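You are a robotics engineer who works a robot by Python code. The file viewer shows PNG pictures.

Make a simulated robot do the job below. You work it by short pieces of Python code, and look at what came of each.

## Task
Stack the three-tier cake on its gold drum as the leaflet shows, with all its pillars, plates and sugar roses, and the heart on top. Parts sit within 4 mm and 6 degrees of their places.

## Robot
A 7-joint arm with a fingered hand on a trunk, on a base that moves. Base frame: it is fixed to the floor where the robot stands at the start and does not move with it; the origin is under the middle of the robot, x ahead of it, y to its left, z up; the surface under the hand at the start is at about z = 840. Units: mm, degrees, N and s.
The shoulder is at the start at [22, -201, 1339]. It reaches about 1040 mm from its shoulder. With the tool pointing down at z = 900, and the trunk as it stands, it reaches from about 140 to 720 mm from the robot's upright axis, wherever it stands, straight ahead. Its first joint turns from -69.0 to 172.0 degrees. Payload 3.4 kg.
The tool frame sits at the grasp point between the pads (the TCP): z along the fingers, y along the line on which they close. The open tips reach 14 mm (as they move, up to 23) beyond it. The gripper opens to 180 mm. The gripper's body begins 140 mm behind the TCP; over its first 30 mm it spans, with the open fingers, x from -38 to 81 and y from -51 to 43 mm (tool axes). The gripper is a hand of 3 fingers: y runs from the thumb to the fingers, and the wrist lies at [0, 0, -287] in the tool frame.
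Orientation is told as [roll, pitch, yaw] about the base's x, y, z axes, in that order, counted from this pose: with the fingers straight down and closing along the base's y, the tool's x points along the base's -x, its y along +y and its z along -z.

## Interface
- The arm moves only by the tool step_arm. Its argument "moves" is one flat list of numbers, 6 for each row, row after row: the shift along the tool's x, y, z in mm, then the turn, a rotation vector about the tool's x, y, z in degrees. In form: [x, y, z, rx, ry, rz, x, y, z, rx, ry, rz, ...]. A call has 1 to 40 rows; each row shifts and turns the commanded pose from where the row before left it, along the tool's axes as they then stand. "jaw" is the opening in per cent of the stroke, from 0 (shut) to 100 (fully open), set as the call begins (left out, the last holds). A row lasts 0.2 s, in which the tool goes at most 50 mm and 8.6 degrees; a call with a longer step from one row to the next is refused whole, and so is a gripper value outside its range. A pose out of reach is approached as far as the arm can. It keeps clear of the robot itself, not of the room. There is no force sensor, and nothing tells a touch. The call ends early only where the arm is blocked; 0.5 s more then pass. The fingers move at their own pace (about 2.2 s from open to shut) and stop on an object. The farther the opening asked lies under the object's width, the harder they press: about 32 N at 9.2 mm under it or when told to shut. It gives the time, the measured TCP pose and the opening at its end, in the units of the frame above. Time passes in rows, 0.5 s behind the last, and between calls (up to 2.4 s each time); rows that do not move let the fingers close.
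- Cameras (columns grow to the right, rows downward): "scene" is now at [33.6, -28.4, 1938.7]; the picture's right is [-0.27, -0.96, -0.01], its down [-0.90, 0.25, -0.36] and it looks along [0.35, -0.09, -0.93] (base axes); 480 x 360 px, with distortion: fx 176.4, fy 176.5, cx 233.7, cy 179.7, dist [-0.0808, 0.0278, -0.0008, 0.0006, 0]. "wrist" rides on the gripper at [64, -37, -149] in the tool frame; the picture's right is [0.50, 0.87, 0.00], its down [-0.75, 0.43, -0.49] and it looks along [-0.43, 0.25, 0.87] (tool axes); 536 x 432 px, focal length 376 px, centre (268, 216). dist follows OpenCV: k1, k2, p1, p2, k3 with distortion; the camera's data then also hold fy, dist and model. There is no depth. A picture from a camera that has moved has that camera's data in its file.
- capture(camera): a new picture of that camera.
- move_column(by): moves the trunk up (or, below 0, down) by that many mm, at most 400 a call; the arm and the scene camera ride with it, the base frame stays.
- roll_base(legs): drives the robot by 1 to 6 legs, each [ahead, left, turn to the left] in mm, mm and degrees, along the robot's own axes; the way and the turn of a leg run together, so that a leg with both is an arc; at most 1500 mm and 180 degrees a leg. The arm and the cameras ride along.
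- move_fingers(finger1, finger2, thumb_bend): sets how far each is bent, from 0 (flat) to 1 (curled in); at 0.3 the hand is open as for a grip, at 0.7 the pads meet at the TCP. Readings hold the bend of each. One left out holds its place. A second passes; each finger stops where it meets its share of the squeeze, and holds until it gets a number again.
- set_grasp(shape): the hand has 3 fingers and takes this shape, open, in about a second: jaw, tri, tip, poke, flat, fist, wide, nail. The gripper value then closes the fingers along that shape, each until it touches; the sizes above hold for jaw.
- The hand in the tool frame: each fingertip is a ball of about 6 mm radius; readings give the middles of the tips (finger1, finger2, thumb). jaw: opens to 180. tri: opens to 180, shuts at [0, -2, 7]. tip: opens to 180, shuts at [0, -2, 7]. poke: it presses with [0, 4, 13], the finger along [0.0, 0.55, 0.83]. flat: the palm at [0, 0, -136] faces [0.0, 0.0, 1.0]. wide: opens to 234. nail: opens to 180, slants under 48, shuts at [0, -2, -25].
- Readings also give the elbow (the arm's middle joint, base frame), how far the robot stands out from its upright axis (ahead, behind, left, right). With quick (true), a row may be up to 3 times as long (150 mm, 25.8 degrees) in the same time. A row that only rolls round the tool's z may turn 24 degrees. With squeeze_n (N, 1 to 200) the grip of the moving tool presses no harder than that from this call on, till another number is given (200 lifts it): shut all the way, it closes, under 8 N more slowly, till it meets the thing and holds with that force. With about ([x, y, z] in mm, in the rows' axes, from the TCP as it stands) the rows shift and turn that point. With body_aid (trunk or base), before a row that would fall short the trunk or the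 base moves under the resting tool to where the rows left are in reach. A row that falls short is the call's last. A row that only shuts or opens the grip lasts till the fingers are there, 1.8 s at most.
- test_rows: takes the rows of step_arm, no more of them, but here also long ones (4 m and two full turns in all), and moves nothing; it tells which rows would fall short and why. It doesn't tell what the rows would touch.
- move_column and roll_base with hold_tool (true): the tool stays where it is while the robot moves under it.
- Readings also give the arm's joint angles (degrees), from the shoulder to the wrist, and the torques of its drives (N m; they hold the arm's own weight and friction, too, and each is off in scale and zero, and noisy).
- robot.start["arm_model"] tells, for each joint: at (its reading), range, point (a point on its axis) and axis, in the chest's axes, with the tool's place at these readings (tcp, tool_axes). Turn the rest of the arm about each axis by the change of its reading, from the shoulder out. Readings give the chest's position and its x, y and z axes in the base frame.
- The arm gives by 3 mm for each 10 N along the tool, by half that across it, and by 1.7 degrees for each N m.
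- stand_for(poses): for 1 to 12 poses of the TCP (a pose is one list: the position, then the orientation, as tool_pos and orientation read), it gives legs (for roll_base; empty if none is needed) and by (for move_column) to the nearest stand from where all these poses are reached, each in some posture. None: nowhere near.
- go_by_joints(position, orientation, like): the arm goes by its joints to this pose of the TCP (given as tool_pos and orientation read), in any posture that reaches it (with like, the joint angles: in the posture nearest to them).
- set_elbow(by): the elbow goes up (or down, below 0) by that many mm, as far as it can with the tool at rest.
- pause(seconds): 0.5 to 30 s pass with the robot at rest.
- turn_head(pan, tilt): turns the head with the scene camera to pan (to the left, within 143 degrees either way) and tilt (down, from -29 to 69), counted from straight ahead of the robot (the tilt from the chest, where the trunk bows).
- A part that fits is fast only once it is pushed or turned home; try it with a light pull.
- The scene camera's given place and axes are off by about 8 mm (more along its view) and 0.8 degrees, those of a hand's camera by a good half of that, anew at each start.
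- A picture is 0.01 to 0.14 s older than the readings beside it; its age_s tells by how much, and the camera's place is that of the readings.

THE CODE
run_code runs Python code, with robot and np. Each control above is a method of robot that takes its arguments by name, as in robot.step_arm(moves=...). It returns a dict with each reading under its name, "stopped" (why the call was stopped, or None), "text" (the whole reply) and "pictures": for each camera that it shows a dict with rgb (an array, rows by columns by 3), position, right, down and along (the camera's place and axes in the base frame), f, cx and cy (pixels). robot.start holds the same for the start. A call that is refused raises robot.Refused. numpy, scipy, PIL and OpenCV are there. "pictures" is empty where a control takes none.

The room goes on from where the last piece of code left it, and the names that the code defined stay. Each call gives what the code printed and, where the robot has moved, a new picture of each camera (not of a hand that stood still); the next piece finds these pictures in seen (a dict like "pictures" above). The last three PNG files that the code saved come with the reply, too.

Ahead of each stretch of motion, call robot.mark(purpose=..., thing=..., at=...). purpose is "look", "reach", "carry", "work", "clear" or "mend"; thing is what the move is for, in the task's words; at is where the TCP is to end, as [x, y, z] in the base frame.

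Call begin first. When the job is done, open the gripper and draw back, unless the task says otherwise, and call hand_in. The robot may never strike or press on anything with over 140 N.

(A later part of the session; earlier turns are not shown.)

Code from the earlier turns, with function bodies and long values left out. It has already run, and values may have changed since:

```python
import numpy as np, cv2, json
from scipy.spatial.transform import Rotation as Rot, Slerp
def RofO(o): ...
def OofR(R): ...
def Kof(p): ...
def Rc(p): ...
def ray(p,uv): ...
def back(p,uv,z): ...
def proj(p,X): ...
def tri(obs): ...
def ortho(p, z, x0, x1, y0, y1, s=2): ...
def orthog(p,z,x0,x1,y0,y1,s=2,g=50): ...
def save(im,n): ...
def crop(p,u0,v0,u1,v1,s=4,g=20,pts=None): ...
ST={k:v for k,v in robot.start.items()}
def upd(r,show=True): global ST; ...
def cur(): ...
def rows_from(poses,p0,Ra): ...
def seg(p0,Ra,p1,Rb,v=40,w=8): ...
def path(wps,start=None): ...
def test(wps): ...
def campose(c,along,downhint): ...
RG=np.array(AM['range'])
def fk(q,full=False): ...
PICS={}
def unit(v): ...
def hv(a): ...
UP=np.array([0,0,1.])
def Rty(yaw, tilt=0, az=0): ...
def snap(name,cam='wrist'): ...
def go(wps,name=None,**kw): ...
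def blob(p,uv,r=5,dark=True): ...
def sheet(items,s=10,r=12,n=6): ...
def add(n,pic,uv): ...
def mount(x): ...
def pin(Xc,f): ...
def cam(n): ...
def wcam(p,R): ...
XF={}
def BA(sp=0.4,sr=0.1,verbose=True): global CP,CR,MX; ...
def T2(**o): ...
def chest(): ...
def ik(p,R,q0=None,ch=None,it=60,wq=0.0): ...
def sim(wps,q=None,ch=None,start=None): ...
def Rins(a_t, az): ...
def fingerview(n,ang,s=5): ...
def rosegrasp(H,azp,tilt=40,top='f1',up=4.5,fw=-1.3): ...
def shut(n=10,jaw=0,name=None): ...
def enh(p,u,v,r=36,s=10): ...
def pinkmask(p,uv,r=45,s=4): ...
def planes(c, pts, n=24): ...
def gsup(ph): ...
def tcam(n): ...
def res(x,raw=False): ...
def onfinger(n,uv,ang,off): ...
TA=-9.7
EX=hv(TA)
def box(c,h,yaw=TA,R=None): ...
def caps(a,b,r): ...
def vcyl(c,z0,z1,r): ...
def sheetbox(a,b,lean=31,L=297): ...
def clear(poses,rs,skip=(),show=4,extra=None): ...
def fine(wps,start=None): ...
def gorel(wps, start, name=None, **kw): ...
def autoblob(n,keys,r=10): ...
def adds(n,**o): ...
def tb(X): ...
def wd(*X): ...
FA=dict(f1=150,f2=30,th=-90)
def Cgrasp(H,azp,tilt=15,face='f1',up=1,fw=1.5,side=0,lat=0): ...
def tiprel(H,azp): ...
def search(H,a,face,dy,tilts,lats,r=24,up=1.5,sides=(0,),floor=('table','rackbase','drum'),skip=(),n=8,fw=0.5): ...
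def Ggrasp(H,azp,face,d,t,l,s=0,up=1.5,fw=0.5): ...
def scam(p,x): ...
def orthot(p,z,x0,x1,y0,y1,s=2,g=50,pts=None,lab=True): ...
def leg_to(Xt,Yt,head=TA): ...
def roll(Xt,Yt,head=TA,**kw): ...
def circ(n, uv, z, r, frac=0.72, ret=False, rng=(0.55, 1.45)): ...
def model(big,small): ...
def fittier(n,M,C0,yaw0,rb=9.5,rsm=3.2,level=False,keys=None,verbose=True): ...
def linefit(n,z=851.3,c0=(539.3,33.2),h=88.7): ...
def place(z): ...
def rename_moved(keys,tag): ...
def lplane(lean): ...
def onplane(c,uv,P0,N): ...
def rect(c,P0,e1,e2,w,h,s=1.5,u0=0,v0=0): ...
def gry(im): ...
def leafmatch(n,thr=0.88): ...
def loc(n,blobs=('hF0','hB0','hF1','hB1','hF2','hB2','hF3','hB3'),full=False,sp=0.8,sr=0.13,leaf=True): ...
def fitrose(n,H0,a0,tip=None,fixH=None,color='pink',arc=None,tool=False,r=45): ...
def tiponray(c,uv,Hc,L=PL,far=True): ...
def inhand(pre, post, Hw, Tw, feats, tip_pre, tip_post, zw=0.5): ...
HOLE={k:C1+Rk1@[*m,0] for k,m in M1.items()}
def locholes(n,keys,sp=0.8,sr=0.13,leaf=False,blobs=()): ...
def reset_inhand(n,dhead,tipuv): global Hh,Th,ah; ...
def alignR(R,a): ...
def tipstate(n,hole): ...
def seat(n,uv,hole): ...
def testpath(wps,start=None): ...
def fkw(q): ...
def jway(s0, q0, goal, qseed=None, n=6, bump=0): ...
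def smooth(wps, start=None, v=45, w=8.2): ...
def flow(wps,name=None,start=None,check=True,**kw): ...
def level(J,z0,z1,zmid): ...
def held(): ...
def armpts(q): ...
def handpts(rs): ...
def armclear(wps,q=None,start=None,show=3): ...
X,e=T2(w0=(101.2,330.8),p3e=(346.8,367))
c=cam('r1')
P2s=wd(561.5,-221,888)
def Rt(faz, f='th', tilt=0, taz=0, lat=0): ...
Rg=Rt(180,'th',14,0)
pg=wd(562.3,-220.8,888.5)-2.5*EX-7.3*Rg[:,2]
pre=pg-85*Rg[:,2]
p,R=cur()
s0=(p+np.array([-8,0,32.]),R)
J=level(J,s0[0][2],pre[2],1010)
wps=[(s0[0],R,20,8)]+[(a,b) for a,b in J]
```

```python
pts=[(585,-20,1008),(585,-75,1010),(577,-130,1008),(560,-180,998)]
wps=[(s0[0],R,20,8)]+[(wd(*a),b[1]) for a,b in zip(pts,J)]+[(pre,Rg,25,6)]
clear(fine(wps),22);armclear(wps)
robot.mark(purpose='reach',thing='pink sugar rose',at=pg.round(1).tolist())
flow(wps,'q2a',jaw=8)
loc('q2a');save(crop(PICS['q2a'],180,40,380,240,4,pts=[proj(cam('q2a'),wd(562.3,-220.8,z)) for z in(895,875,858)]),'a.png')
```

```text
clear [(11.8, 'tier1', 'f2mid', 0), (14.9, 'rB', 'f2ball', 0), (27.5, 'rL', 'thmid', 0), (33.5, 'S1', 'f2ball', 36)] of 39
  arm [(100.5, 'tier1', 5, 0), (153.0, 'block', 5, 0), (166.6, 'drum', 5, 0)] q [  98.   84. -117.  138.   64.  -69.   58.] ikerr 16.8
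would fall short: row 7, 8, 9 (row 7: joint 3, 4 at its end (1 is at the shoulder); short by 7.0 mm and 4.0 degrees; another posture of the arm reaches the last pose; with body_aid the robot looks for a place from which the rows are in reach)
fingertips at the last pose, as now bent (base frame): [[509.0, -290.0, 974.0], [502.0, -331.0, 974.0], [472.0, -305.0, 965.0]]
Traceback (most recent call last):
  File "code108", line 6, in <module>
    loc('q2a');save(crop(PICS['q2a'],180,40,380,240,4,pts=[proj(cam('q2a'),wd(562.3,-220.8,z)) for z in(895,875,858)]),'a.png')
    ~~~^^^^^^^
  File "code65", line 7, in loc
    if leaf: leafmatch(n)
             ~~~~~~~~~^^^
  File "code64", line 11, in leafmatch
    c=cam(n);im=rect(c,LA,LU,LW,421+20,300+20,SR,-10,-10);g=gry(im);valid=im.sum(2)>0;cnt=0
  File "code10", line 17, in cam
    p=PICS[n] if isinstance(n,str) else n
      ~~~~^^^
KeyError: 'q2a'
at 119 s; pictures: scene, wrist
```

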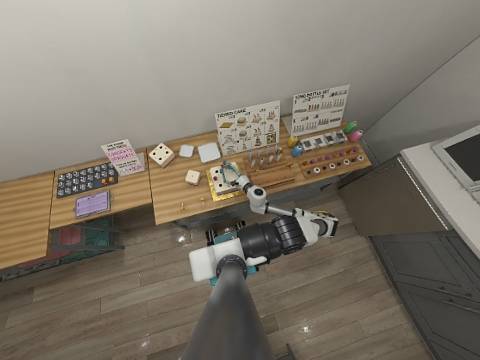

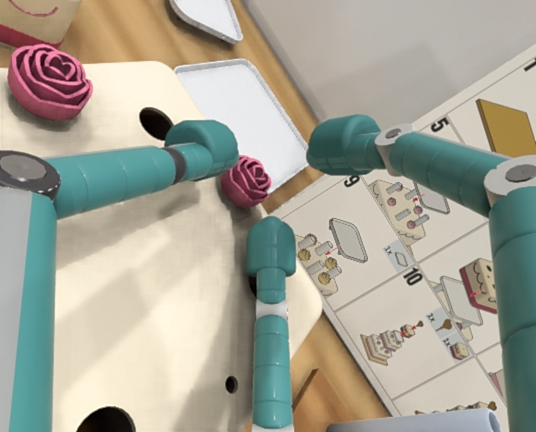

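```python
print(ST['trunk travel left (down, up)'],ST['stands out'],tb(ST['chest position']))
def chest_at(Xt,Yt,dz=0):
    c,C=chest();x,y,h=ST['robot x, y, heading'];return c+wd(Xt,Yt,dz)-[x,y,0],C
def Rhand(az,dip,top='f1',roll_=0):
    # tool z toward table azimuth az, dip degrees below level, finger `top` uppermost
    R=Rty(az+TA-FA[top],90-dip,az+TA);return R@Rot.from_euler('z',roll_,degrees=True).as_matrix()
q0=np.array(ST['joint angles'],float)
for bx,by in ((-50,133),(-50,200),(-20,250),(0,60)):
  ch=chest_at(bx,by);print('base',bx,by)
  for az in (0,20):
    Rl=Rhand(az,23);Hl=wd(505,-200,892.5);pl=Hl-37*Rl[:,2]
    pc,Rcg=Cgrasp(Hl,az+180+TA,17,'f1')
    Ri=Rhand(az,18)
    q=np.array([34,76,-60,110,53,-69,55.])
    for nm,(p_,R_) in dict(pre=(pre,Rg),g=(pg,Rg),mid=(wd(500,-205,935),Rhand(az,50)),lay=(pl,Rl),up=(wd(490,-200,950),Rhand(az,70)),cg=(pc,Rcg),m2=(wd(520,-120,1000),Rhand(az,60)),insR=(HOLE['R']+35*UP-8*Ri[:,2],Ri),insF=(HOLE['F']+35*UP-8*Ri[:,2],Ri)).items():
        q,e=ik(p_,R_,q,ch,it=150);po=fk(q,True)[3];print('  ',az,nm,q.round().astype(int).tolist(),'%.0f'%e,tb(ch[1]@po[3]+ch[0]).round().tolist())
```

```text
[-443.0, 99.0] [507.0, 288.0, 261.0, 573.0] [ 102.   123.4 1337.5]
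base -50 133
   0 pre [50, 61, -54, 111, 63, -85, 43] 0 [145.0, -394.0, 1220.0]
   0 g [46, 57, -58, 103, 57, -78, 41] 0 [155.0, -374.0, 1187.0]
   0 mid [12, 71, -43, 128, 20, -57, 124] 0 [28.0, -425.0, 1201.0]
   0 lay [-21, 58, -26, 115, -47, -35, 160] 0 [-77.0, -389.0, 1130.0]
   0 up [32, 65, -45, 124, 52, -80, 110] 0 [90.0, -408.0, 1197.0]
   0 cg [55, 41, -57, 81, 73, -108, 93] 0 [236.0, -303.0, 1178.0]
   0 m2 [35, 56, -47, 130, 39, -87, 118] 0 [127.0, -373.0, 1157.0]
   0 insR [9, 44, -54, 119, -40, -58, 144] 0 [36.0, -317.0, 1049.0]
   0 insF [4, 37, -60, 123, -49, -68, 140] 0 [14.0, -277.0, 1016.0]
   20 pre [50, 61, -54, 111, 63, -85, 43] 0 [145.0, -394.0, 1220.0]
   20 g [46, 57, -58, 103, 57, -78, 41] 0 [155.0, -374.0, 1187.0]
   20 mid [13, 79, -44, 124, 37, -37, 100] 0 [19.0, -442.0, 1252.0]
   20 lay [-29, 54, -7, 107, -28, 1, 132] 0 [-112.0, -376.0, 1122.0]
   20 up [28, 67, -39, 122, 60, -75, 85] 0 [78.0, -414.0, 1200.0]
   20 cg [55, 40, -57, 83, 67, -110, 76] 0 [238.0, -295.0, 1170.0]
   20 m2 [25, 54, -31, 128, 48, -82, 89] 0 [101.0, -372.0, 1135.0]
   20 insR [-10, 34, -23, 122, -5, -29, 93] 0 [-54.0, -275.0, 1014.0]
   20 insF [-18, 25, -27, 129, -17, -33, 91] 0 [-112.0, -218.0, 993.0]
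base -50 200
   0 pre [50, 67, -53, 107, 67, -81, 35] 0 [122.0, -344.0, 1239.0]
   0 g [46, 61, -57, 98, 62, -74, 33] 0 [137.0, -325.0, 1204.0]
   0 mid [12, 81, -46, 123, 23, -43, 127] 0 [13.0, -378.0, 1265.0]
   0 lay [-30, 62, -13, 109, -54, -25, 172] 0 [-93.0, -336.0, 1159.0]
   0 up [26, 71, -37, 120, 56, -74, 102] 0 [60.0, -358.0, 1219.0]
   0 cg [54, 44, -52, 75, 70, -109, 84] 0 [225.0, -249.0, 1179.0]
   0 m2 [26, 61, -35, 128, 43, -82, 110] 0 [86.0, -329.0, 1167.0]
   0 insR [-6, 42, -33, 119, -37, -45, 134] 0 [-32.0, -246.0, 1040.0]
   0 insF [-12, 36, -39, 126, -47, -52, 133] 0 [-70.0, -210.0, 1017.0]
   20 pre [50, 67, -53, 107, 67, -81, 35] 0 [122.0, -344.0, 1239.0]
   20 g [46, 61, -57, 98, 62, -74, 33] 0 [137.0, -325.0, 1204.0]
   20 mid [16, 86, -48, 119, 47, -27, 93] 0 [9.0, -384.0, 1298.0]
   20 lay [-30, 51, 4, 97, -44, 15, 147] 0 [-121.0, -302.0, 1116.0]
   20 up [-44, 138, -14, 108, 7, 6, 171] 0 [192.0, -265.0, 1518.0]
   20 cg [-66, 147, -24, 82, 16, 43, 172] 174 [276.0, -221.0, 1439.0]
   20 m2 [-40, 134, -7, 119, 14, -7, 164] 0 [171.0, -278.0, 1523.0]
   20 insR [-66, 114, 25, 119, -54, -53, 172] 278 [140.0, -348.0, 1380.0]
   20 insF [-66, 124, 17, 131, -51, -75, 172] 287 [193.0, -313.0, 1401.0]
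base -20 250
   0 pre [47, 74, -53, 108, 71, -76, 31] 0 [112.0, -315.0, 1265.0]
   0 g [43, 68, -56, 99, 65, -69, 29] 0 [133.0, -298.0, 1227.0]
   0 mid [18, 92, -59, 121, 17, -30, 137] 0 [25.0, -337.0, 1331.0]
   0 lay [-41, 52, 6, 106, -61, -10, 172] 0 [-126.0, -256.0, 1140.0]
   0 up [-57, 97, 32, 121, 64, -52, 107] 0 [74.0, -331.0, 1351.0]
   0 cg [-66, 147, 17, 75, 141, -59, 66] 40 [317.0, -153.0, 1442.0]
   0 m2 [-35, 120, -2, 129, 38, -32, 148] 0 [141.0, -286.0, 1475.0]
   0 insR [-66, 119, 20, 129, -38, -83, 172] 282 [197.0, -282.0, 1390.0]
   0 insF [-66, 136, 17, 143, -39, -115, 172] 378 [275.0, -213.0, 1424.0]
   20 pre [47, 74, -53, 108, 71, -76, 31] 0 [112.0, -315.0, 1265.0]
   20 g [43, 68, -56, 99, 65, -69, 29] 0 [133.0, -298.0, 1227.0]
   20 mid [21, 94, -59, 118, 52, -16, 89] 0 [20.0, -337.0, 1346.0]
   20 lay [94, 93, -147, 113, 88, 27, 42] 0 [3.0, -336.0, 1312.0]
   20 up [-42, 143, -9, 112, 151, -6, 33] 0 [233.0, -186.0, 1543.0]
   20 cg [-66, 147, 18, 81, 131, -57, 56] 24 [318.0, -152.0, 1442.0]
   20 m2 [-37, 147, -6, 120, 164, 5, 27] 5 [225.0, -163.0, 1574.0]
   20 insR [-66, 128, 7, 129, 131, 63, 25] 8 [236.0, -253.0, 1405.0]
   20 insF [-66, 135, 9, 141, 136, 80, 17] 85 [270.0, -220.0, 1420.0]
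base 0 60
   0 pre [48, 60, -56, 124, 60, -90, 56] 0 [195.0, -462.0, 1207.0]
   0 g [43, 56, -60, 115, 52, -82, 53] 0 [198.0, -445.0, 1175.0]
   0 mid [10, 65, -48, 137, 10, -69, 130] 0 [78.0, -481.0, 1162.0]
   0 lay [-17, 59, -41, 122, -52, -49, 161] 0 [-18.0, -459.0, 1123.0]
   0 up [29, 61, -47, 135, 44, -88, 121] 0 [144.0, -466.0, 1166.0]
   0 cg [50, 42, -56, 97, 75, -110, 107] 0 [269.0, -380.0, 1158.0]
   0 m2 [35, 49, -53, 138, 31, -97, 127] 0 [196.0, -413.0, 1125.0]
   0 insR [16, 40, -72, 122, -45, -73, 147] 0 [120.0, -365.0, 1039.0]
   0 insF [12, 31, -78, 122, -53, -82, 143] 0 [103.0, -310.0, 1000.0]
   20 pre [48, 60, -56, 124, 60, -90, 56] 0 [195.0, -462.0, 1207.0]
   20 g [43, 56, -60, 115, 52, -82, 53] 0 [198.0, -445.0, 1175.0]
   20 mid [9, 76, -46, 134, 22, -46, 113] 0 [64.0, -510.0, 1231.0]
   20 lay [-35, 51, -9, 115, -54, -6, 153] 0 [-90.0, -440.0, 1122.0]
   20 up [28, 65, -44, 134, 52, -79, 98] 0 [129.0, -482.0, 1189.0]
   20 cg [52, 41, -59, 98, 71, -111, 90] 0 [277.0, -373.0, 1159.0]
   20 m2 [26, 50, -38, 138, 40, -89, 100] 0 [159.0, -424.0, 1112.0]
   20 insR [-11, 33, -34, 126, -26, -34, 108] 0 [-16.0, -336.0, 1008.0]
   20 insF [-19, 24, -40, 129, -39, -37, 106] 0 [-71.0, -280.0, 991.0]
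at 119 s; pictures: none, as the robot has not moved
```

```python
p,R=cur()
robot.mark(purpose='clear',thing='pink sugar rose',at=(p+[-8,0,40]).round(1).tolist())
go([(p+[-8,0,40.],R,25,8)],jaw=8)
robot.mark(purpose='reach',thing='pink sugar rose',at=pg.round(1).tolist())
roll(-50,115)
p,R=cur();print(tb(p))
J,q1=jway((p,R),np.array(ST['joint angles'],float),(pre,Rg),[50,61,-54,111,63,-85,43],n=5)
J=level(J,p[2],pre[2],1000)
for x in J: print(tb(x[0]),x[1][:,2])
wps=[(a,b) for a,b in J]
clear(fine(wps),16);armclear(wps);testpath(wps)
```

```text
t 120.2 pos [567.8, -75.4, 1009.8] ori [37.4, 65.6, -125.8] open 18.0 stop None 
  q [-7.2, 54.7, -45.6, 135.8, -35.1, -39.7, 145.3] bend [0.66, 0.66, 0.66]
  err [ 0.   0.4 -0.5] [ 0.  0. -0.]
leg [-146.5, -17.1, -0.1]
t 122.0 pos [418.4, -65.6, 1009.5] ori [37.5, 65.5, -125.7] open 18.6 stop None 
  q [-7.3, 54.7, -45.5, 135.7, -35.2, -39.6, 145.4] bend [0.66, 0.66, 0.66]
  base [-51.7 111.1   0. ] -9.6 [-29.2, 112.8, 1336.4]
[ 423.5    5.8 1009.5]
  goal q [ 51.  59. -55. 112.  62. -87.  45.] err 0.0
[ 487.9  -56.2 1003.2] [ 0.9  0.1 -0.5]
[ 531.8 -117.  1000. ] [ 0.8 -0.  -0.6]
[ 553.4 -168.8 1000. ] [ 0.6 -0.1 -0.8]
[ 554.1 -204.6  999.1] [ 0.4 -0.1 -0.9]
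[ 537.5 -220.8  978.1] [ 0.2 -0.  -1. ]
  clear [(35.5, 'S1', 'f2ball', 42), (42.9, 'S0', 'thball', 29), (49.9, 'tier1', 'thpad', 13), (50.5, 'S2', 'f2pad', 42)] of 43
  arm [(197.2, 'tier1', 5, 5), (218.5, 'S1', 5, 20), (219.9, 'block', 5, 4)] q [ 56.  61. -62. 112.  65. -84.  47.] ikerr 0.0
['every row is in reach', 'fingertips at the last pose, as now bent (base frame): [[504.0, -297.0, 974.0], [499.0, -324.0, 974.0], [479.0, -307.0, 968.0]]']
at 122 s; pictures: scene, wrist
```

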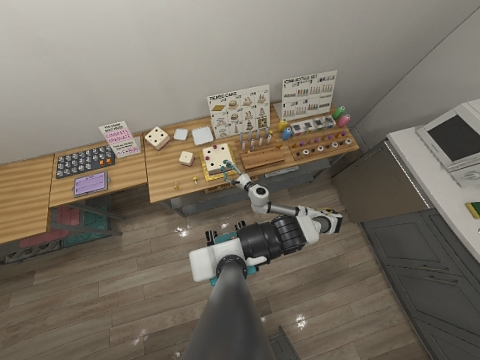

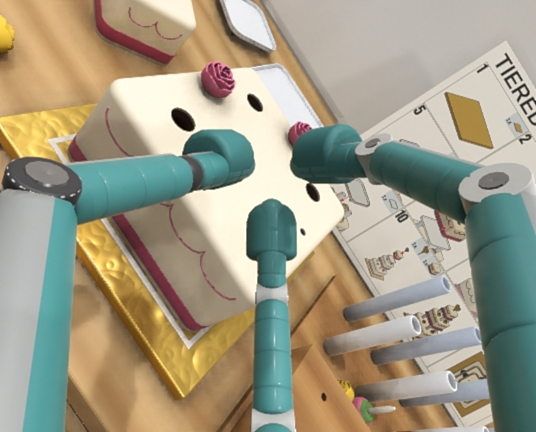

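```python
snap('q2_0')
pts=[(470,-50,1005),(505,-105,1002),(525,-155,998),(533,-197,992)]
wps=[(wd(*a),b[1]) for a,b in zip(pts,J)]+[(pre,Rg,25,6)]
clear(fine(wps),16);armclear(wps)
r=flow(wps,'q2a')
if r:
    loc('q2a');save(crop(PICS['q2a'],180,40,380,240,4,pts=[proj(cam('q2a'),wd(562.3,-220.8,z)) for z in(895,875,858)]),'a.png')
locholes('q2_0',['AFL','ABL','AR','ABR'],leaf=True,blobs=('hB0',))
save(crop(PICS['q2_0'],320,350,440,432,7,pts=[proj(cam('q2_0'),wd(562.3,-220.8,z)) for z in(895,875,858)]),'b.png')
```

```text
clear [(35.5, 'S1', 'f2ball', 38), (49.8, 'S0', 'f1ball', 34), (50.5, 'S2', 'f2pad', 38), (51.1, 'tier1', 'thpad', 12)] of 39
  arm [(208.7, 'tier1', 5, 5), (218.5, 'S1', 5, 19), (224.7, 'S0', 5, 19)] q [ 55.  61. -60. 112.  64. -84.  46.] ikerr 0.0
t 125.0 pos [492.1, -307.6, 979.5] ori [14.0, 0.1, -99.8] open 18.6 stop None 
  q [53.9, 60.1, -58.5, 113.0, 63.2, -86.2, 47.2] bend [0.66, 0.66, 0.66]
  rows 12 err [-0.5  0.6  1.4] [ 0.1 -0.  -0.1] elbow [81.4, -430.0, 1222.2]
q2a 14 marks ['hF1', 'hB1', 'hF2', 'hB3'] rms 0.12 [0.05, 0.01, -0.06, 0.81, -0.08, -0.86]
q2_0 21 marks ['hB0', 'AFL', 'ABL', 'ABR', 'AR'] rms 0.47 [0.06, -0.07, -0.09, -0.98, -0.05, 0.81]
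at 125 s; pictures: scene, wrist, a.png, b.png
```

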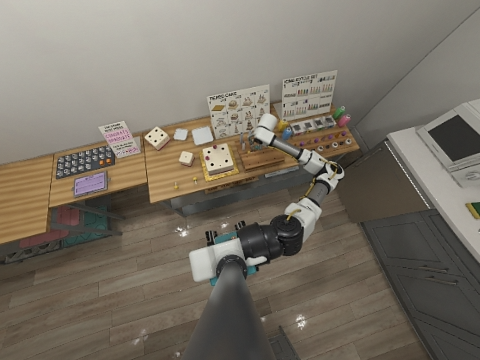

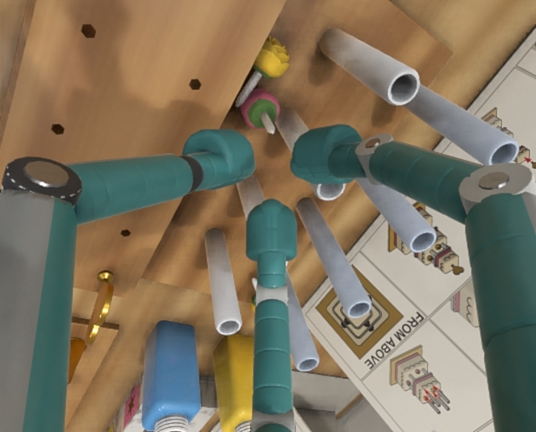

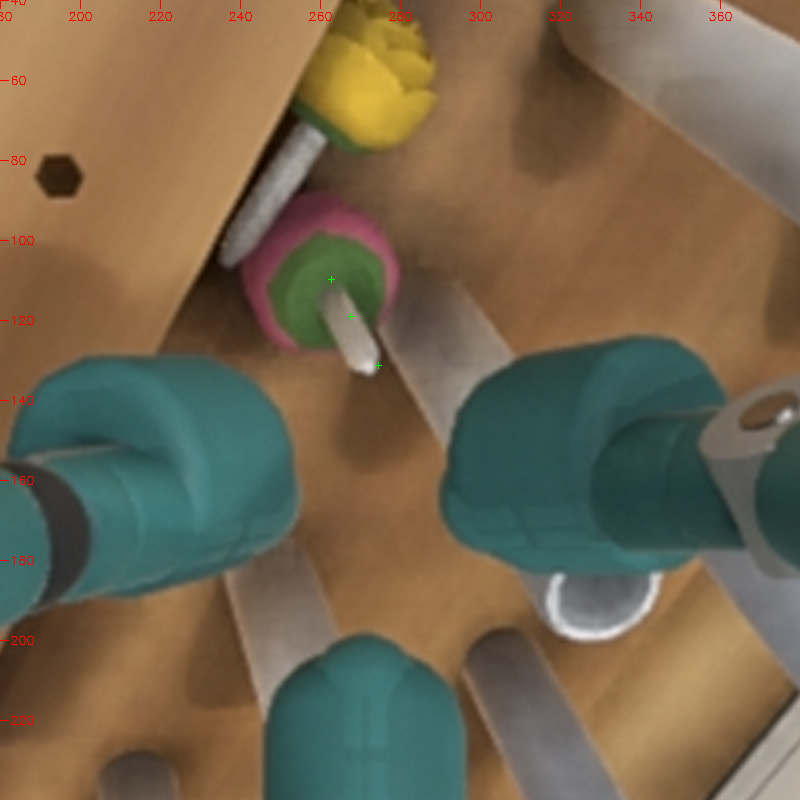

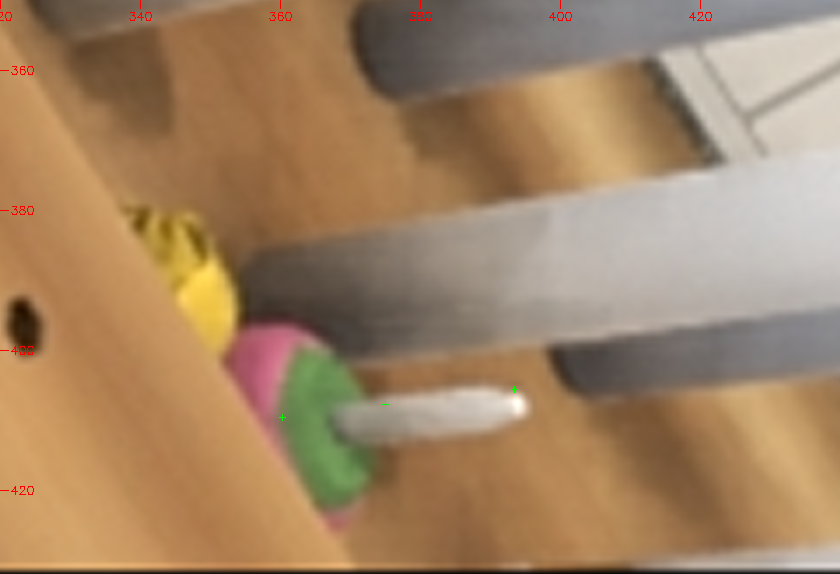

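```python
Xt,e=T2(q2a=(272.5,132.5),q2_0=(394.7,408),r1=(214.5,101));print(tb(Xt),e)
Xb,e=T2(q2a=(262.7,112.5),q2_0=(368.7,410.3));print(tb(Xb),e)
c=cam('q2a')
for k,uv,z in (('S1',(330.5,189),947),('S0',(403,89),947),('S2',(228,327),947)): print(k,tb(back(c,np.array(uv,float),z)),proj(c,XF[k]))
for k in ('S0','S1','S2','S3','pl0','pl1','pl2','pl3'): print(k,tb(XF[k]),proj(c,XF[k]))
save(crop(PICS['q2a'],200,40,536,400,3,pts=[proj(c,XF[k]) for k in('S0','S1','S2','S3','pl0','pl1','pl2','pl3')]),'a.png')
print(ST['fingertips'])
```

```text
[ 561.4 -221.8  895.4] 1.2
[ 558.8 -219.8  869.7] 0.1
S1 [ 585.5 -221.9  947. ] [330.5 187.5]
S0 [ 585.3 -161.2  947. ] [403.5  87.9]
S2 [ 584.3 -341.9  947. ] [274.2 264.9]
S0 [ 584.7 -160.7  947.6] [403.5  87.9]
S1 [ 584.7 -221.   947.3] [330.5 187.5]
S2 [ 584.5 -280.8  947.6] [274.2 264.9]
S3 [ 584.3 -340.5  947.4] [229.1 326.2]
pl0 [ 644.5 -161.2  967.5] [502.3 155.3]
pl1 [ 644.6 -221.1  967.7] [422.6 241.6]
pl2 [ 644.6 -280.2  968.3] [360.3 309.5]
pl3 [ 644.3 -340.8  967.2] [307.7 363.7]
[[14.1, 8.5, 7.1], [-13.9, 8.6, 7.2], [0.3, -16.2, 8.1]]
at 125 s; pictures: a.png
```

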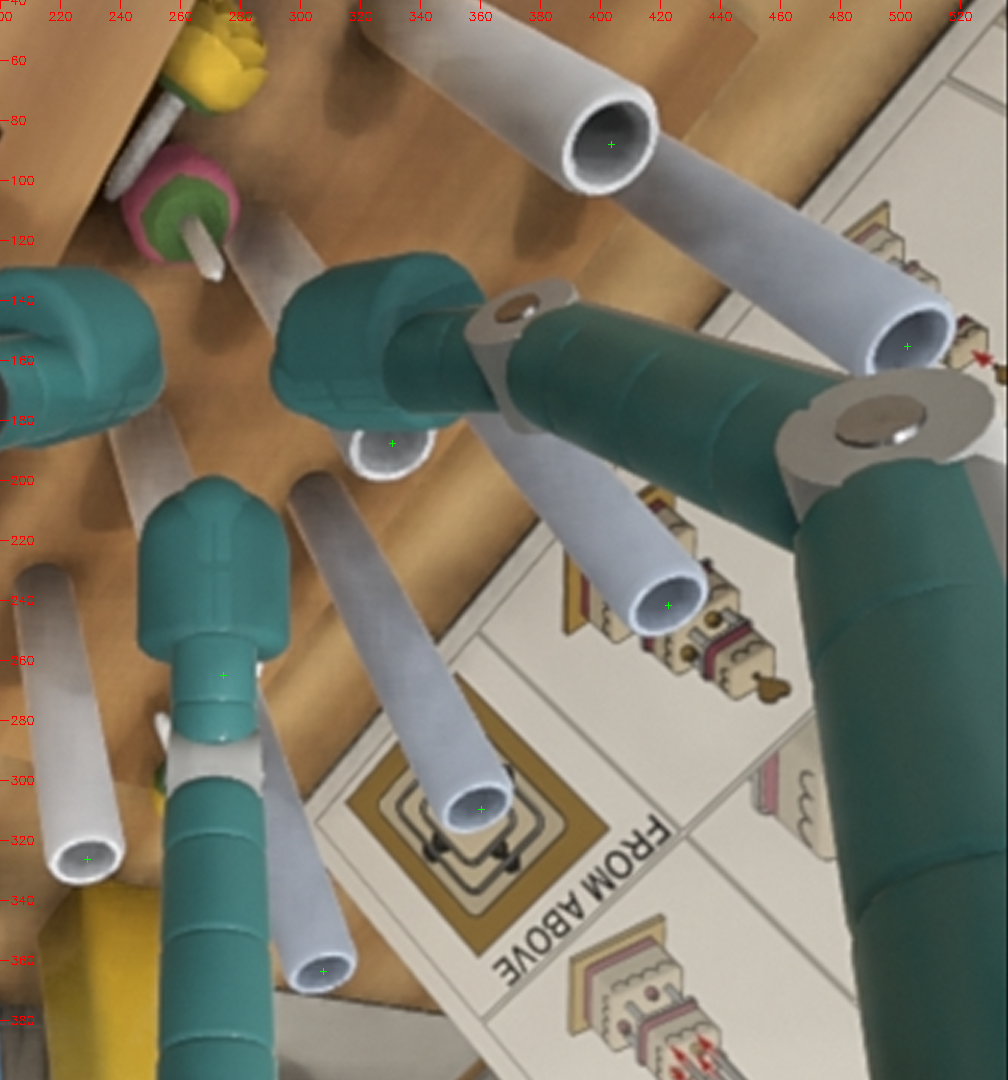

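```python
Ps=wd(561,-221.3,887.8);pg=Ps-1.5*EX-7.3*Rg[:,2]
c=cam('q2a');wps=[(pg-25*Rg[:,2],Rg,25,3),(pg,Rg,10,3)]
clear(fine(wps,(c['tp'],c['tR'])),13)
robot.mark(purpose='reach',thing='pink sugar rose',at=pg.round(1).tolist())
flow(wps,'q2b',start='q2a',jaw=5.5)
loc('q2b');c=cam('q2b');print('tips',tb(c['tp']+np.array(ST['fingertips'])@c['tR'].T), 'tcp err',tb(c['tp']-pg))
save(crop(PICS['q2b'],190,90,370,260,5,pts=[proj(c,Xt),proj(c,Ps)]),'a.png')
```

```text
clear [(4.2, 'block', 'thpad', 11), (5.7, 'S1', 'f1pad', 11), (6.5, 'S2', 'f2mid', 11), (6.9, 'S0', 'f1mid', 11)] of 12
t 126.7 pos [512.9, -311.6, 894.6] ori [14.0, 0.0, -99.3] open 12.4 stop None 
  q [49.5, 56.1, -62.8, 104.4, 57.0, -77.5, 44.6] bend [0.67, 0.67, 0.67]
  rows 6 err [ 0.4  0.5 -0.3] [-0.  -0.   0.4] elbow [93.2, -412.6, 1193.3]
q2b 5 marks ['hB1', 'hB2'] rms 0.19 [-0.05, -0.06, -0.13, -0.78, -0.39, 0.11]
tips [[ 565.  -209.7  889.3]
 [ 565.2 -232.4  889.9]
 [ 547.4 -221.4  883.3]] tcp err [-0.4  0.1 -0.2]
at 127 s; pictures: scene, wrist, a.png
```

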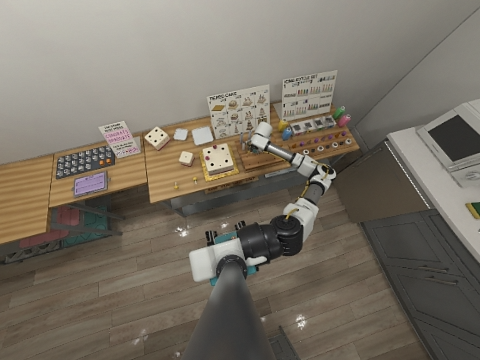

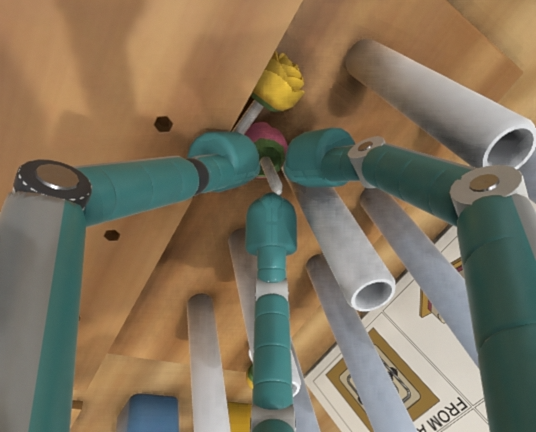

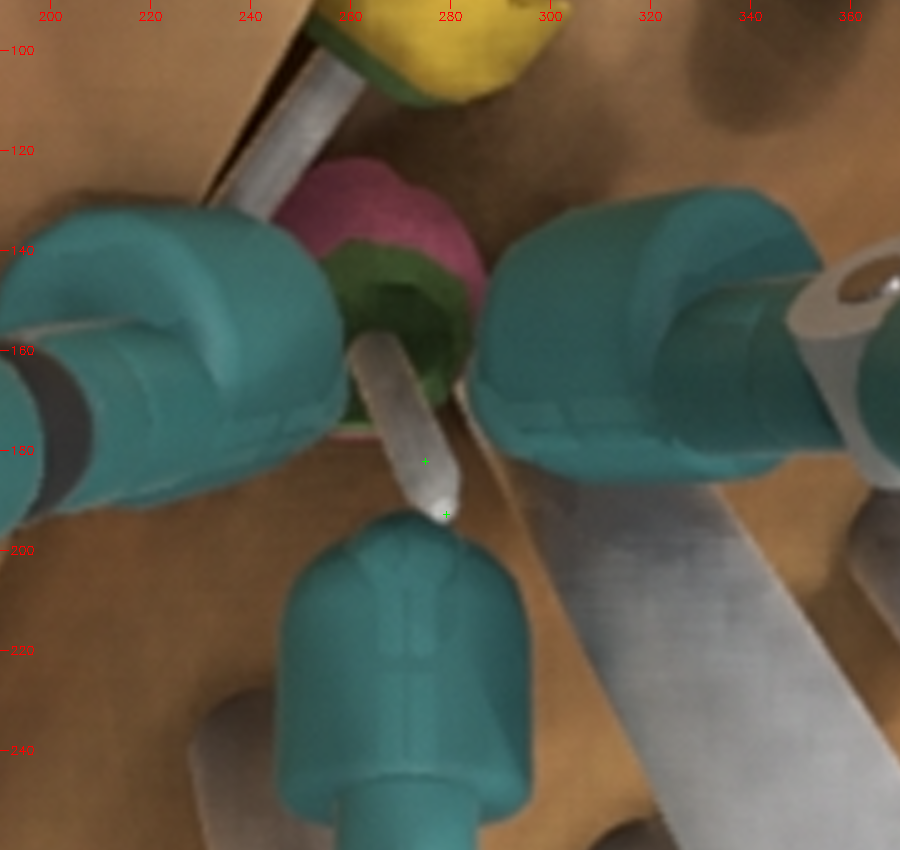

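```python
p,R=cur()
r=upd(robot.step_arm(moves=list(map(float,R.T@np.array([0,0,-1.5])))+[0,0,0]+[0]*12,jaw=0,squeeze_n=6));snap('q2c');print(ST['fingertips'])
save(crop(PICS['q2c'],190,90,370,260,5),'a.png')
```

```text
t 128.0 pos [510.8, -312.5, 893.5] ori [14.1, 0.0, -99.3] open 1.9 stop None 
  q [49.3, 56.1, -62.8, 104.4, 56.8, -77.4, 44.6] bend [0.7, 0.7, 0.71]
[[7.6, 4.9, 7.1], [-5.6, 3.9, 6.6], [0.7, -4.9, 7.1]]
at 128 s; pictures: scene, wrist, a.png
```

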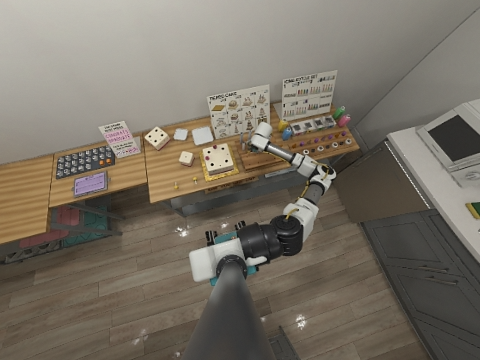

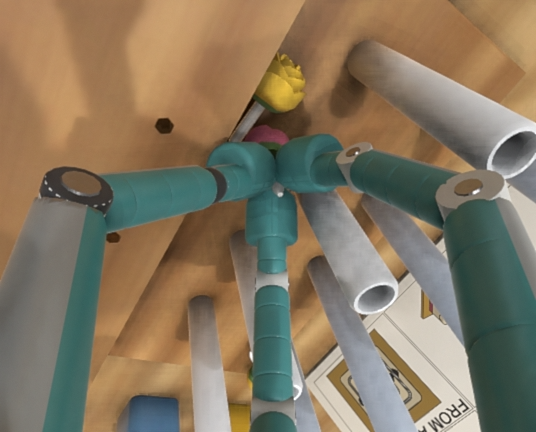

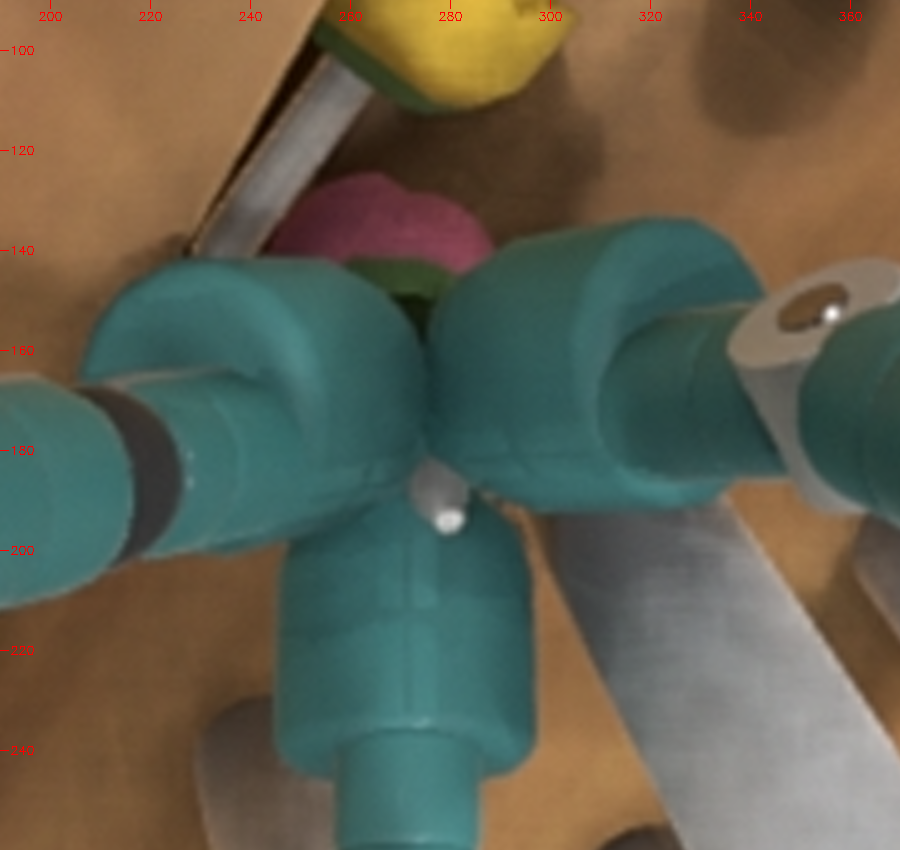

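```python
p,R=cur();g=p+58*UP-7*EX
robot.mark(purpose='carry',thing='pink sugar rose',at=g.round(1).tolist())
flow([(p+20*UP-1.5*EX,R,9,3),(g,R,16,3)],'q2d')
loc('q2d');save(crop(PICS['q2d'],190,90,370,260,5),'a.png')
```

```text
t 129.7 pos [505.3, -312.2, 952.5] ori [14.1, 0.0, -99.3] open 1.8 stop None 
  q [52.7, 58.5, -59.9, 109.5, 60.9, -83.3, 45.5] bend [0.7, 0.7, 0.71]
  rows 5 err [ 1.4 -0.9  1. ] [-0.  0. -0.] elbow [89.5, -422.4, 1211.9]
q2d 10 marks ['hF1', 'hB1', 'hF2'] rms 0.16 [-0.03, -0.06, -0.15, -0.32, 0.73, -0.2]
at 130 s; pictures: scene, wrist, a.png
```

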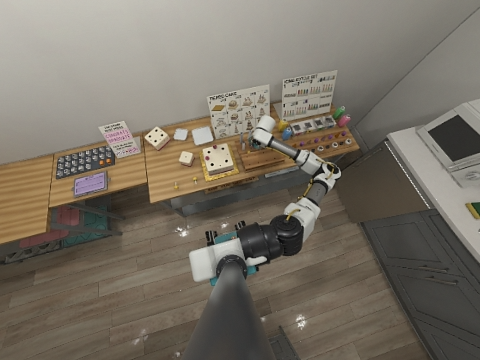

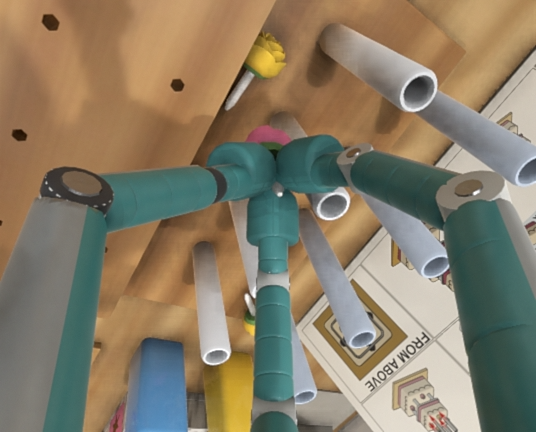

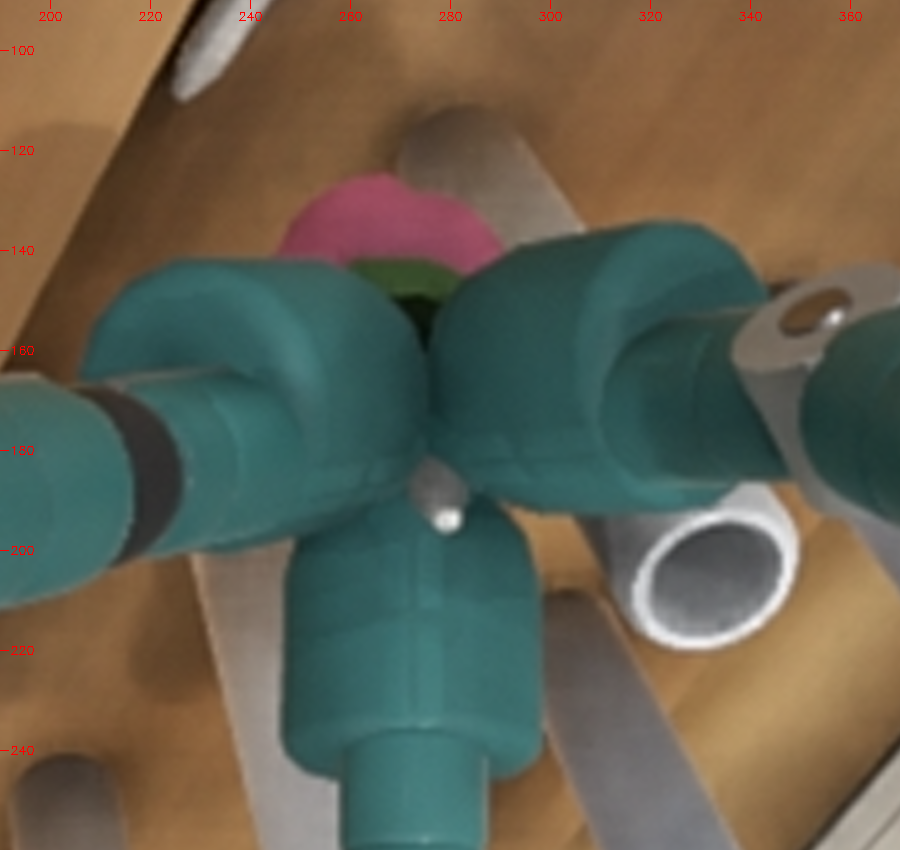

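```python
for k in ('hF0','hB0','hF1','hB1'): print(k,tb(XF[k]))
loc('q2c');c=cam('q2c');Hh=c['tR'].T@(wd(560,-220.6,857.3)-c['tp']);Th=c['tR'].T@(Xt-c['tp']);print(Hh,Th,proj(tcam('q2d'),Hh),proj(tcam('q2d'),Th));ah=unit(Th-Hh)
Rl=Rhand(-10,24);Hl=wd(513,-192,879+14.2);pl=Hl-Rl@Hh;print('axis',tb(Rl@ah),'tcp',tb(pl))
p,R=cur()
J,q1=jway((p,R),np.array(ST['joint angles'],float),(pl+12*UP,Rl),[-10,58,-36,115,-40,-45,160],n=5)
for x in J: print(tb(x[0]),tb(x[0]+x[1]@Hh),x[1][:,2])
sl=Slerp([0,1],Rot.from_matrix([R,Rl]));H0=p+R@Hh
wps=[]
for t,Hw in ((0.1,(535,-218,921)),(0.35,(520,-208,920)),(0.7,(514,-197,914)),(1,(513,-192,903))):
    Rk=sl(t).as_matrix();wps.append((wd(*Hw)-Rk@Hh,Rk,30,8))
wps.append((pl,Rl,6,3))
clear(fine(wps),8.5,extra=held(),show=6);armclear(wps);testpath(wps);sim(wps)
```

```text
hF0 [ 449.6 -160.4  879.7]
hB0 [ 509.5 -160.5  879.6]
hF1 [ 449.4 -220.3  879.6]
hB1 [ 509.4 -220.5  879.5]
q2c 5 marks ['hB1', 'hB2'] rms 0.20 [-0.02, -0.06, -0.12, 0.81, 0.48, -0.23]
[ 0.8 -5.8 35.6] [-0.5  5.  -1. ] [261.7 150.3] [281.2 194.8]
axis [-0.9 -0.1  0.5] tcp [ 480.9 -191.8  909.7]
  goal q [ -6.  56. -43. 120. -38. -57. 154.] err 0.1
[ 562.4 -243.9  919.3] [ 572.1 -245.8  884.5] [ 0.4 -0.2 -0.9]
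[ 561.8 -252.9  902.7] [ 578.3 -256.5  870.8] [ 0.5 -0.3 -0.8]
[ 548.3 -247.3  900.1] [ 571.1 -251.4  872.4] [ 0.6 -0.3 -0.7]
[ 521.3 -226.7  907.8] [ 549.6 -229.7  885.5] [ 0.8 -0.4 -0.5]
[ 480.9 -191.8  921.7] [ 513.  -192.   905.2] [ 0.9 -0.3 -0.4]
  clear [(0.7, 'block', 'held', 31), (16.0, 'S1', 'held', 0), (20.2, 'Y3', 'held', 31), (30.9, 'Y3p', 'held', 31), (33.1, 'rackbase', 'held', 31), (37.4, 'S2', 'f2mid', 0)] of 32
  arm [(143.0, 'block', 5, 19), (146.3, 'table', 5, 19), (158.6, 'rackbase', 5, 19)] q [ -4.  57. -46. 118. -40. -57. 158.] ikerr 0.0
['every row is in reach', 'fingertips at the last pose, as now bent (base frame): [[450.0, -274.0, 913.0], [444.0, -278.0, 903.0], [448.0, -268.0, 904.0]]']
  sim [ 483.8 -306.5  956.4] [ 47.  65. -58. 117.  58. -76.  54.] err 0.0 elbow [  48.2 -438.8 1220.8]
  sim [ 461.8 -295.3  952.4] [ 32.  74. -56. 127.  39. -58.  82.] err 0.0 elbow [ -19.3 -453.7 1235.6]
  sim [ 447.2 -280.9  938.8] [  9.  73. -52. 128.  -8. -51. 131.] err 0.1 elbow [ -62.2 -444.  1204.9]
  sim [ 441.7 -270.1  919.5] [ -3.  58. -47. 120. -38. -58. 157.] err 0.0 elbow [ -86.4 -392.1 1111.9]
  sim [ 441.7 -270.1  909.7] [ -4.  57. -47. 118. -40. -58. 158.] err 0.1 elbow [ -87.4 -388.7 1107.4]
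at 130 s; pictures: scene, wrist
```

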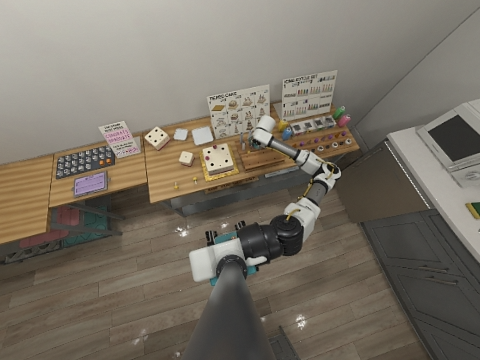

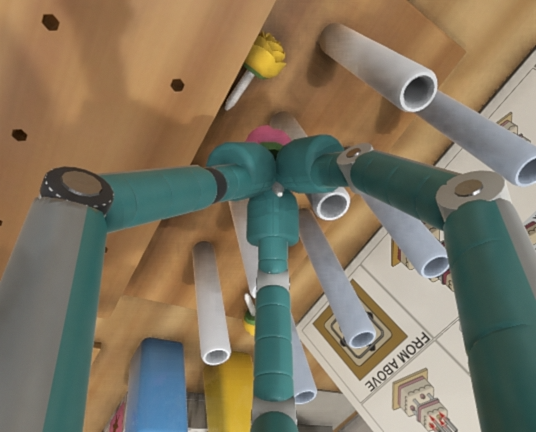

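```python
ct=tcam('q2d');Hh=ct['position']+ray(ct,(268,150))[0]*np.linalg.norm(Hh-ct['position']);ah=unit(Th-Hh);print(Hh)
Hl=wd(513,-192,879.3+15);pl=Hl-Rl@Hh
wps=[]
for t,Hw in ((0.1,(535,-218,921)),(0.35,(520,-208,920)),(0.7,(514,-197,914)),(1,(513,-192,903))):
    Rk=sl(t).as_matrix();wps.append((wd(*Hw)-Rk@Hh,Rk,25,7))
wps.append((pl,Rl,5,3))
robot.mark(purpose='carry',thing='pink sugar rose',at=pl.round(1).tolist())
flow(wps,'q2e',start='q2d')
loc('q2e');c=cam('q2e');print('head',tb(c['tp']+c['tR']@Hh));save(crop(PICS['q2e'],190,70,370,260,5),'a.png')
```

```text
[ 2.5 -3.1 35.7]
t 133.1 pos [441.5, -268.0, 909.3] ori [48.4, 52.0, -145.0] open 2.3 stop None 
  q [-5.2, 54.2, -44.4, 118.3, -39.4, -57.6, 154.1] bend [0.7, 0.7, 0.71]
  rows 15 err [0.5 0.3 1. ] [-0.2  0.2 -0.2] elbow [-94.0, -375.5, 1094.6]
q2e 15 marks ['hB0', 'hF1', 'hF2', 'hB2', 'hF3', 'hB3'] rms 0.16 [-0.01, 0.09, 0.12, 0.03, -0.53, -1.5]
head [ 513.4 -192.2  893.7]
at 133 s; pictures: scene, wrist, a.png
```

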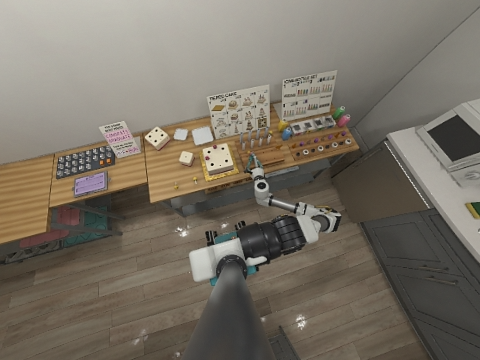

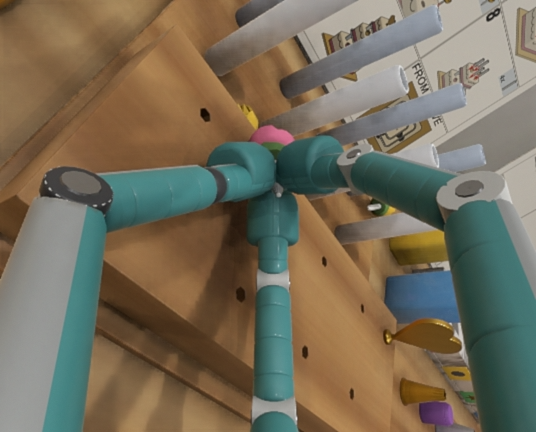

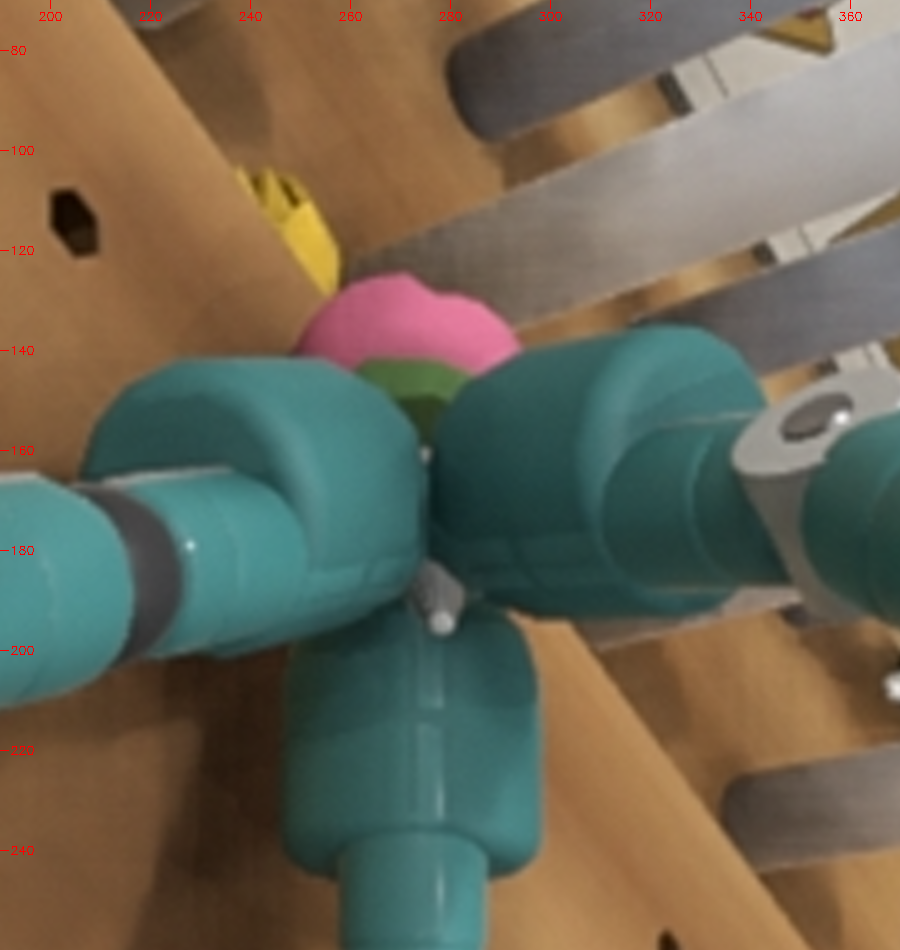

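```python
c=cam('q2e');clear([(c['tp'],c['tR'])],17)
p,R=cur();robot.mark(purpose='clear',thing='pink sugar rose',at=p.round(1).tolist())
r=upd(robot.step_arm(moves=[0]*6,jaw=9));snap('q2f');loc('q2f');save(crop(PICS['q2f'],170,90,370,270,5),'a.png')
```

```text
clear [(7.4, 'block', 'thpad', 0), (39.8, 'rackbase', 'thpad', 0), (46.4, 'table', 'thpad', 0), (52.6, 'Y3', 'thball', 0)] of 1
t 134.3 pos [441.5, -268.1, 908.8] ori [48.4, 51.9, -144.9] open 22.3 stop None 
  q [-5.3, 54.2, -44.3, 118.3, -39.4, -57.5, 154.1] bend [0.66, 0.65, 0.65]
q2f 15 marks ['hF0', 'hB0', 'hF1', 'hF2', 'hB2', 'hF3', 'hB3'] rms 0.46 [0.05, 0.07, -0.03, -0.1, -0.14, -1.43]
at 134 s; pictures: scene, wrist, a.png
```

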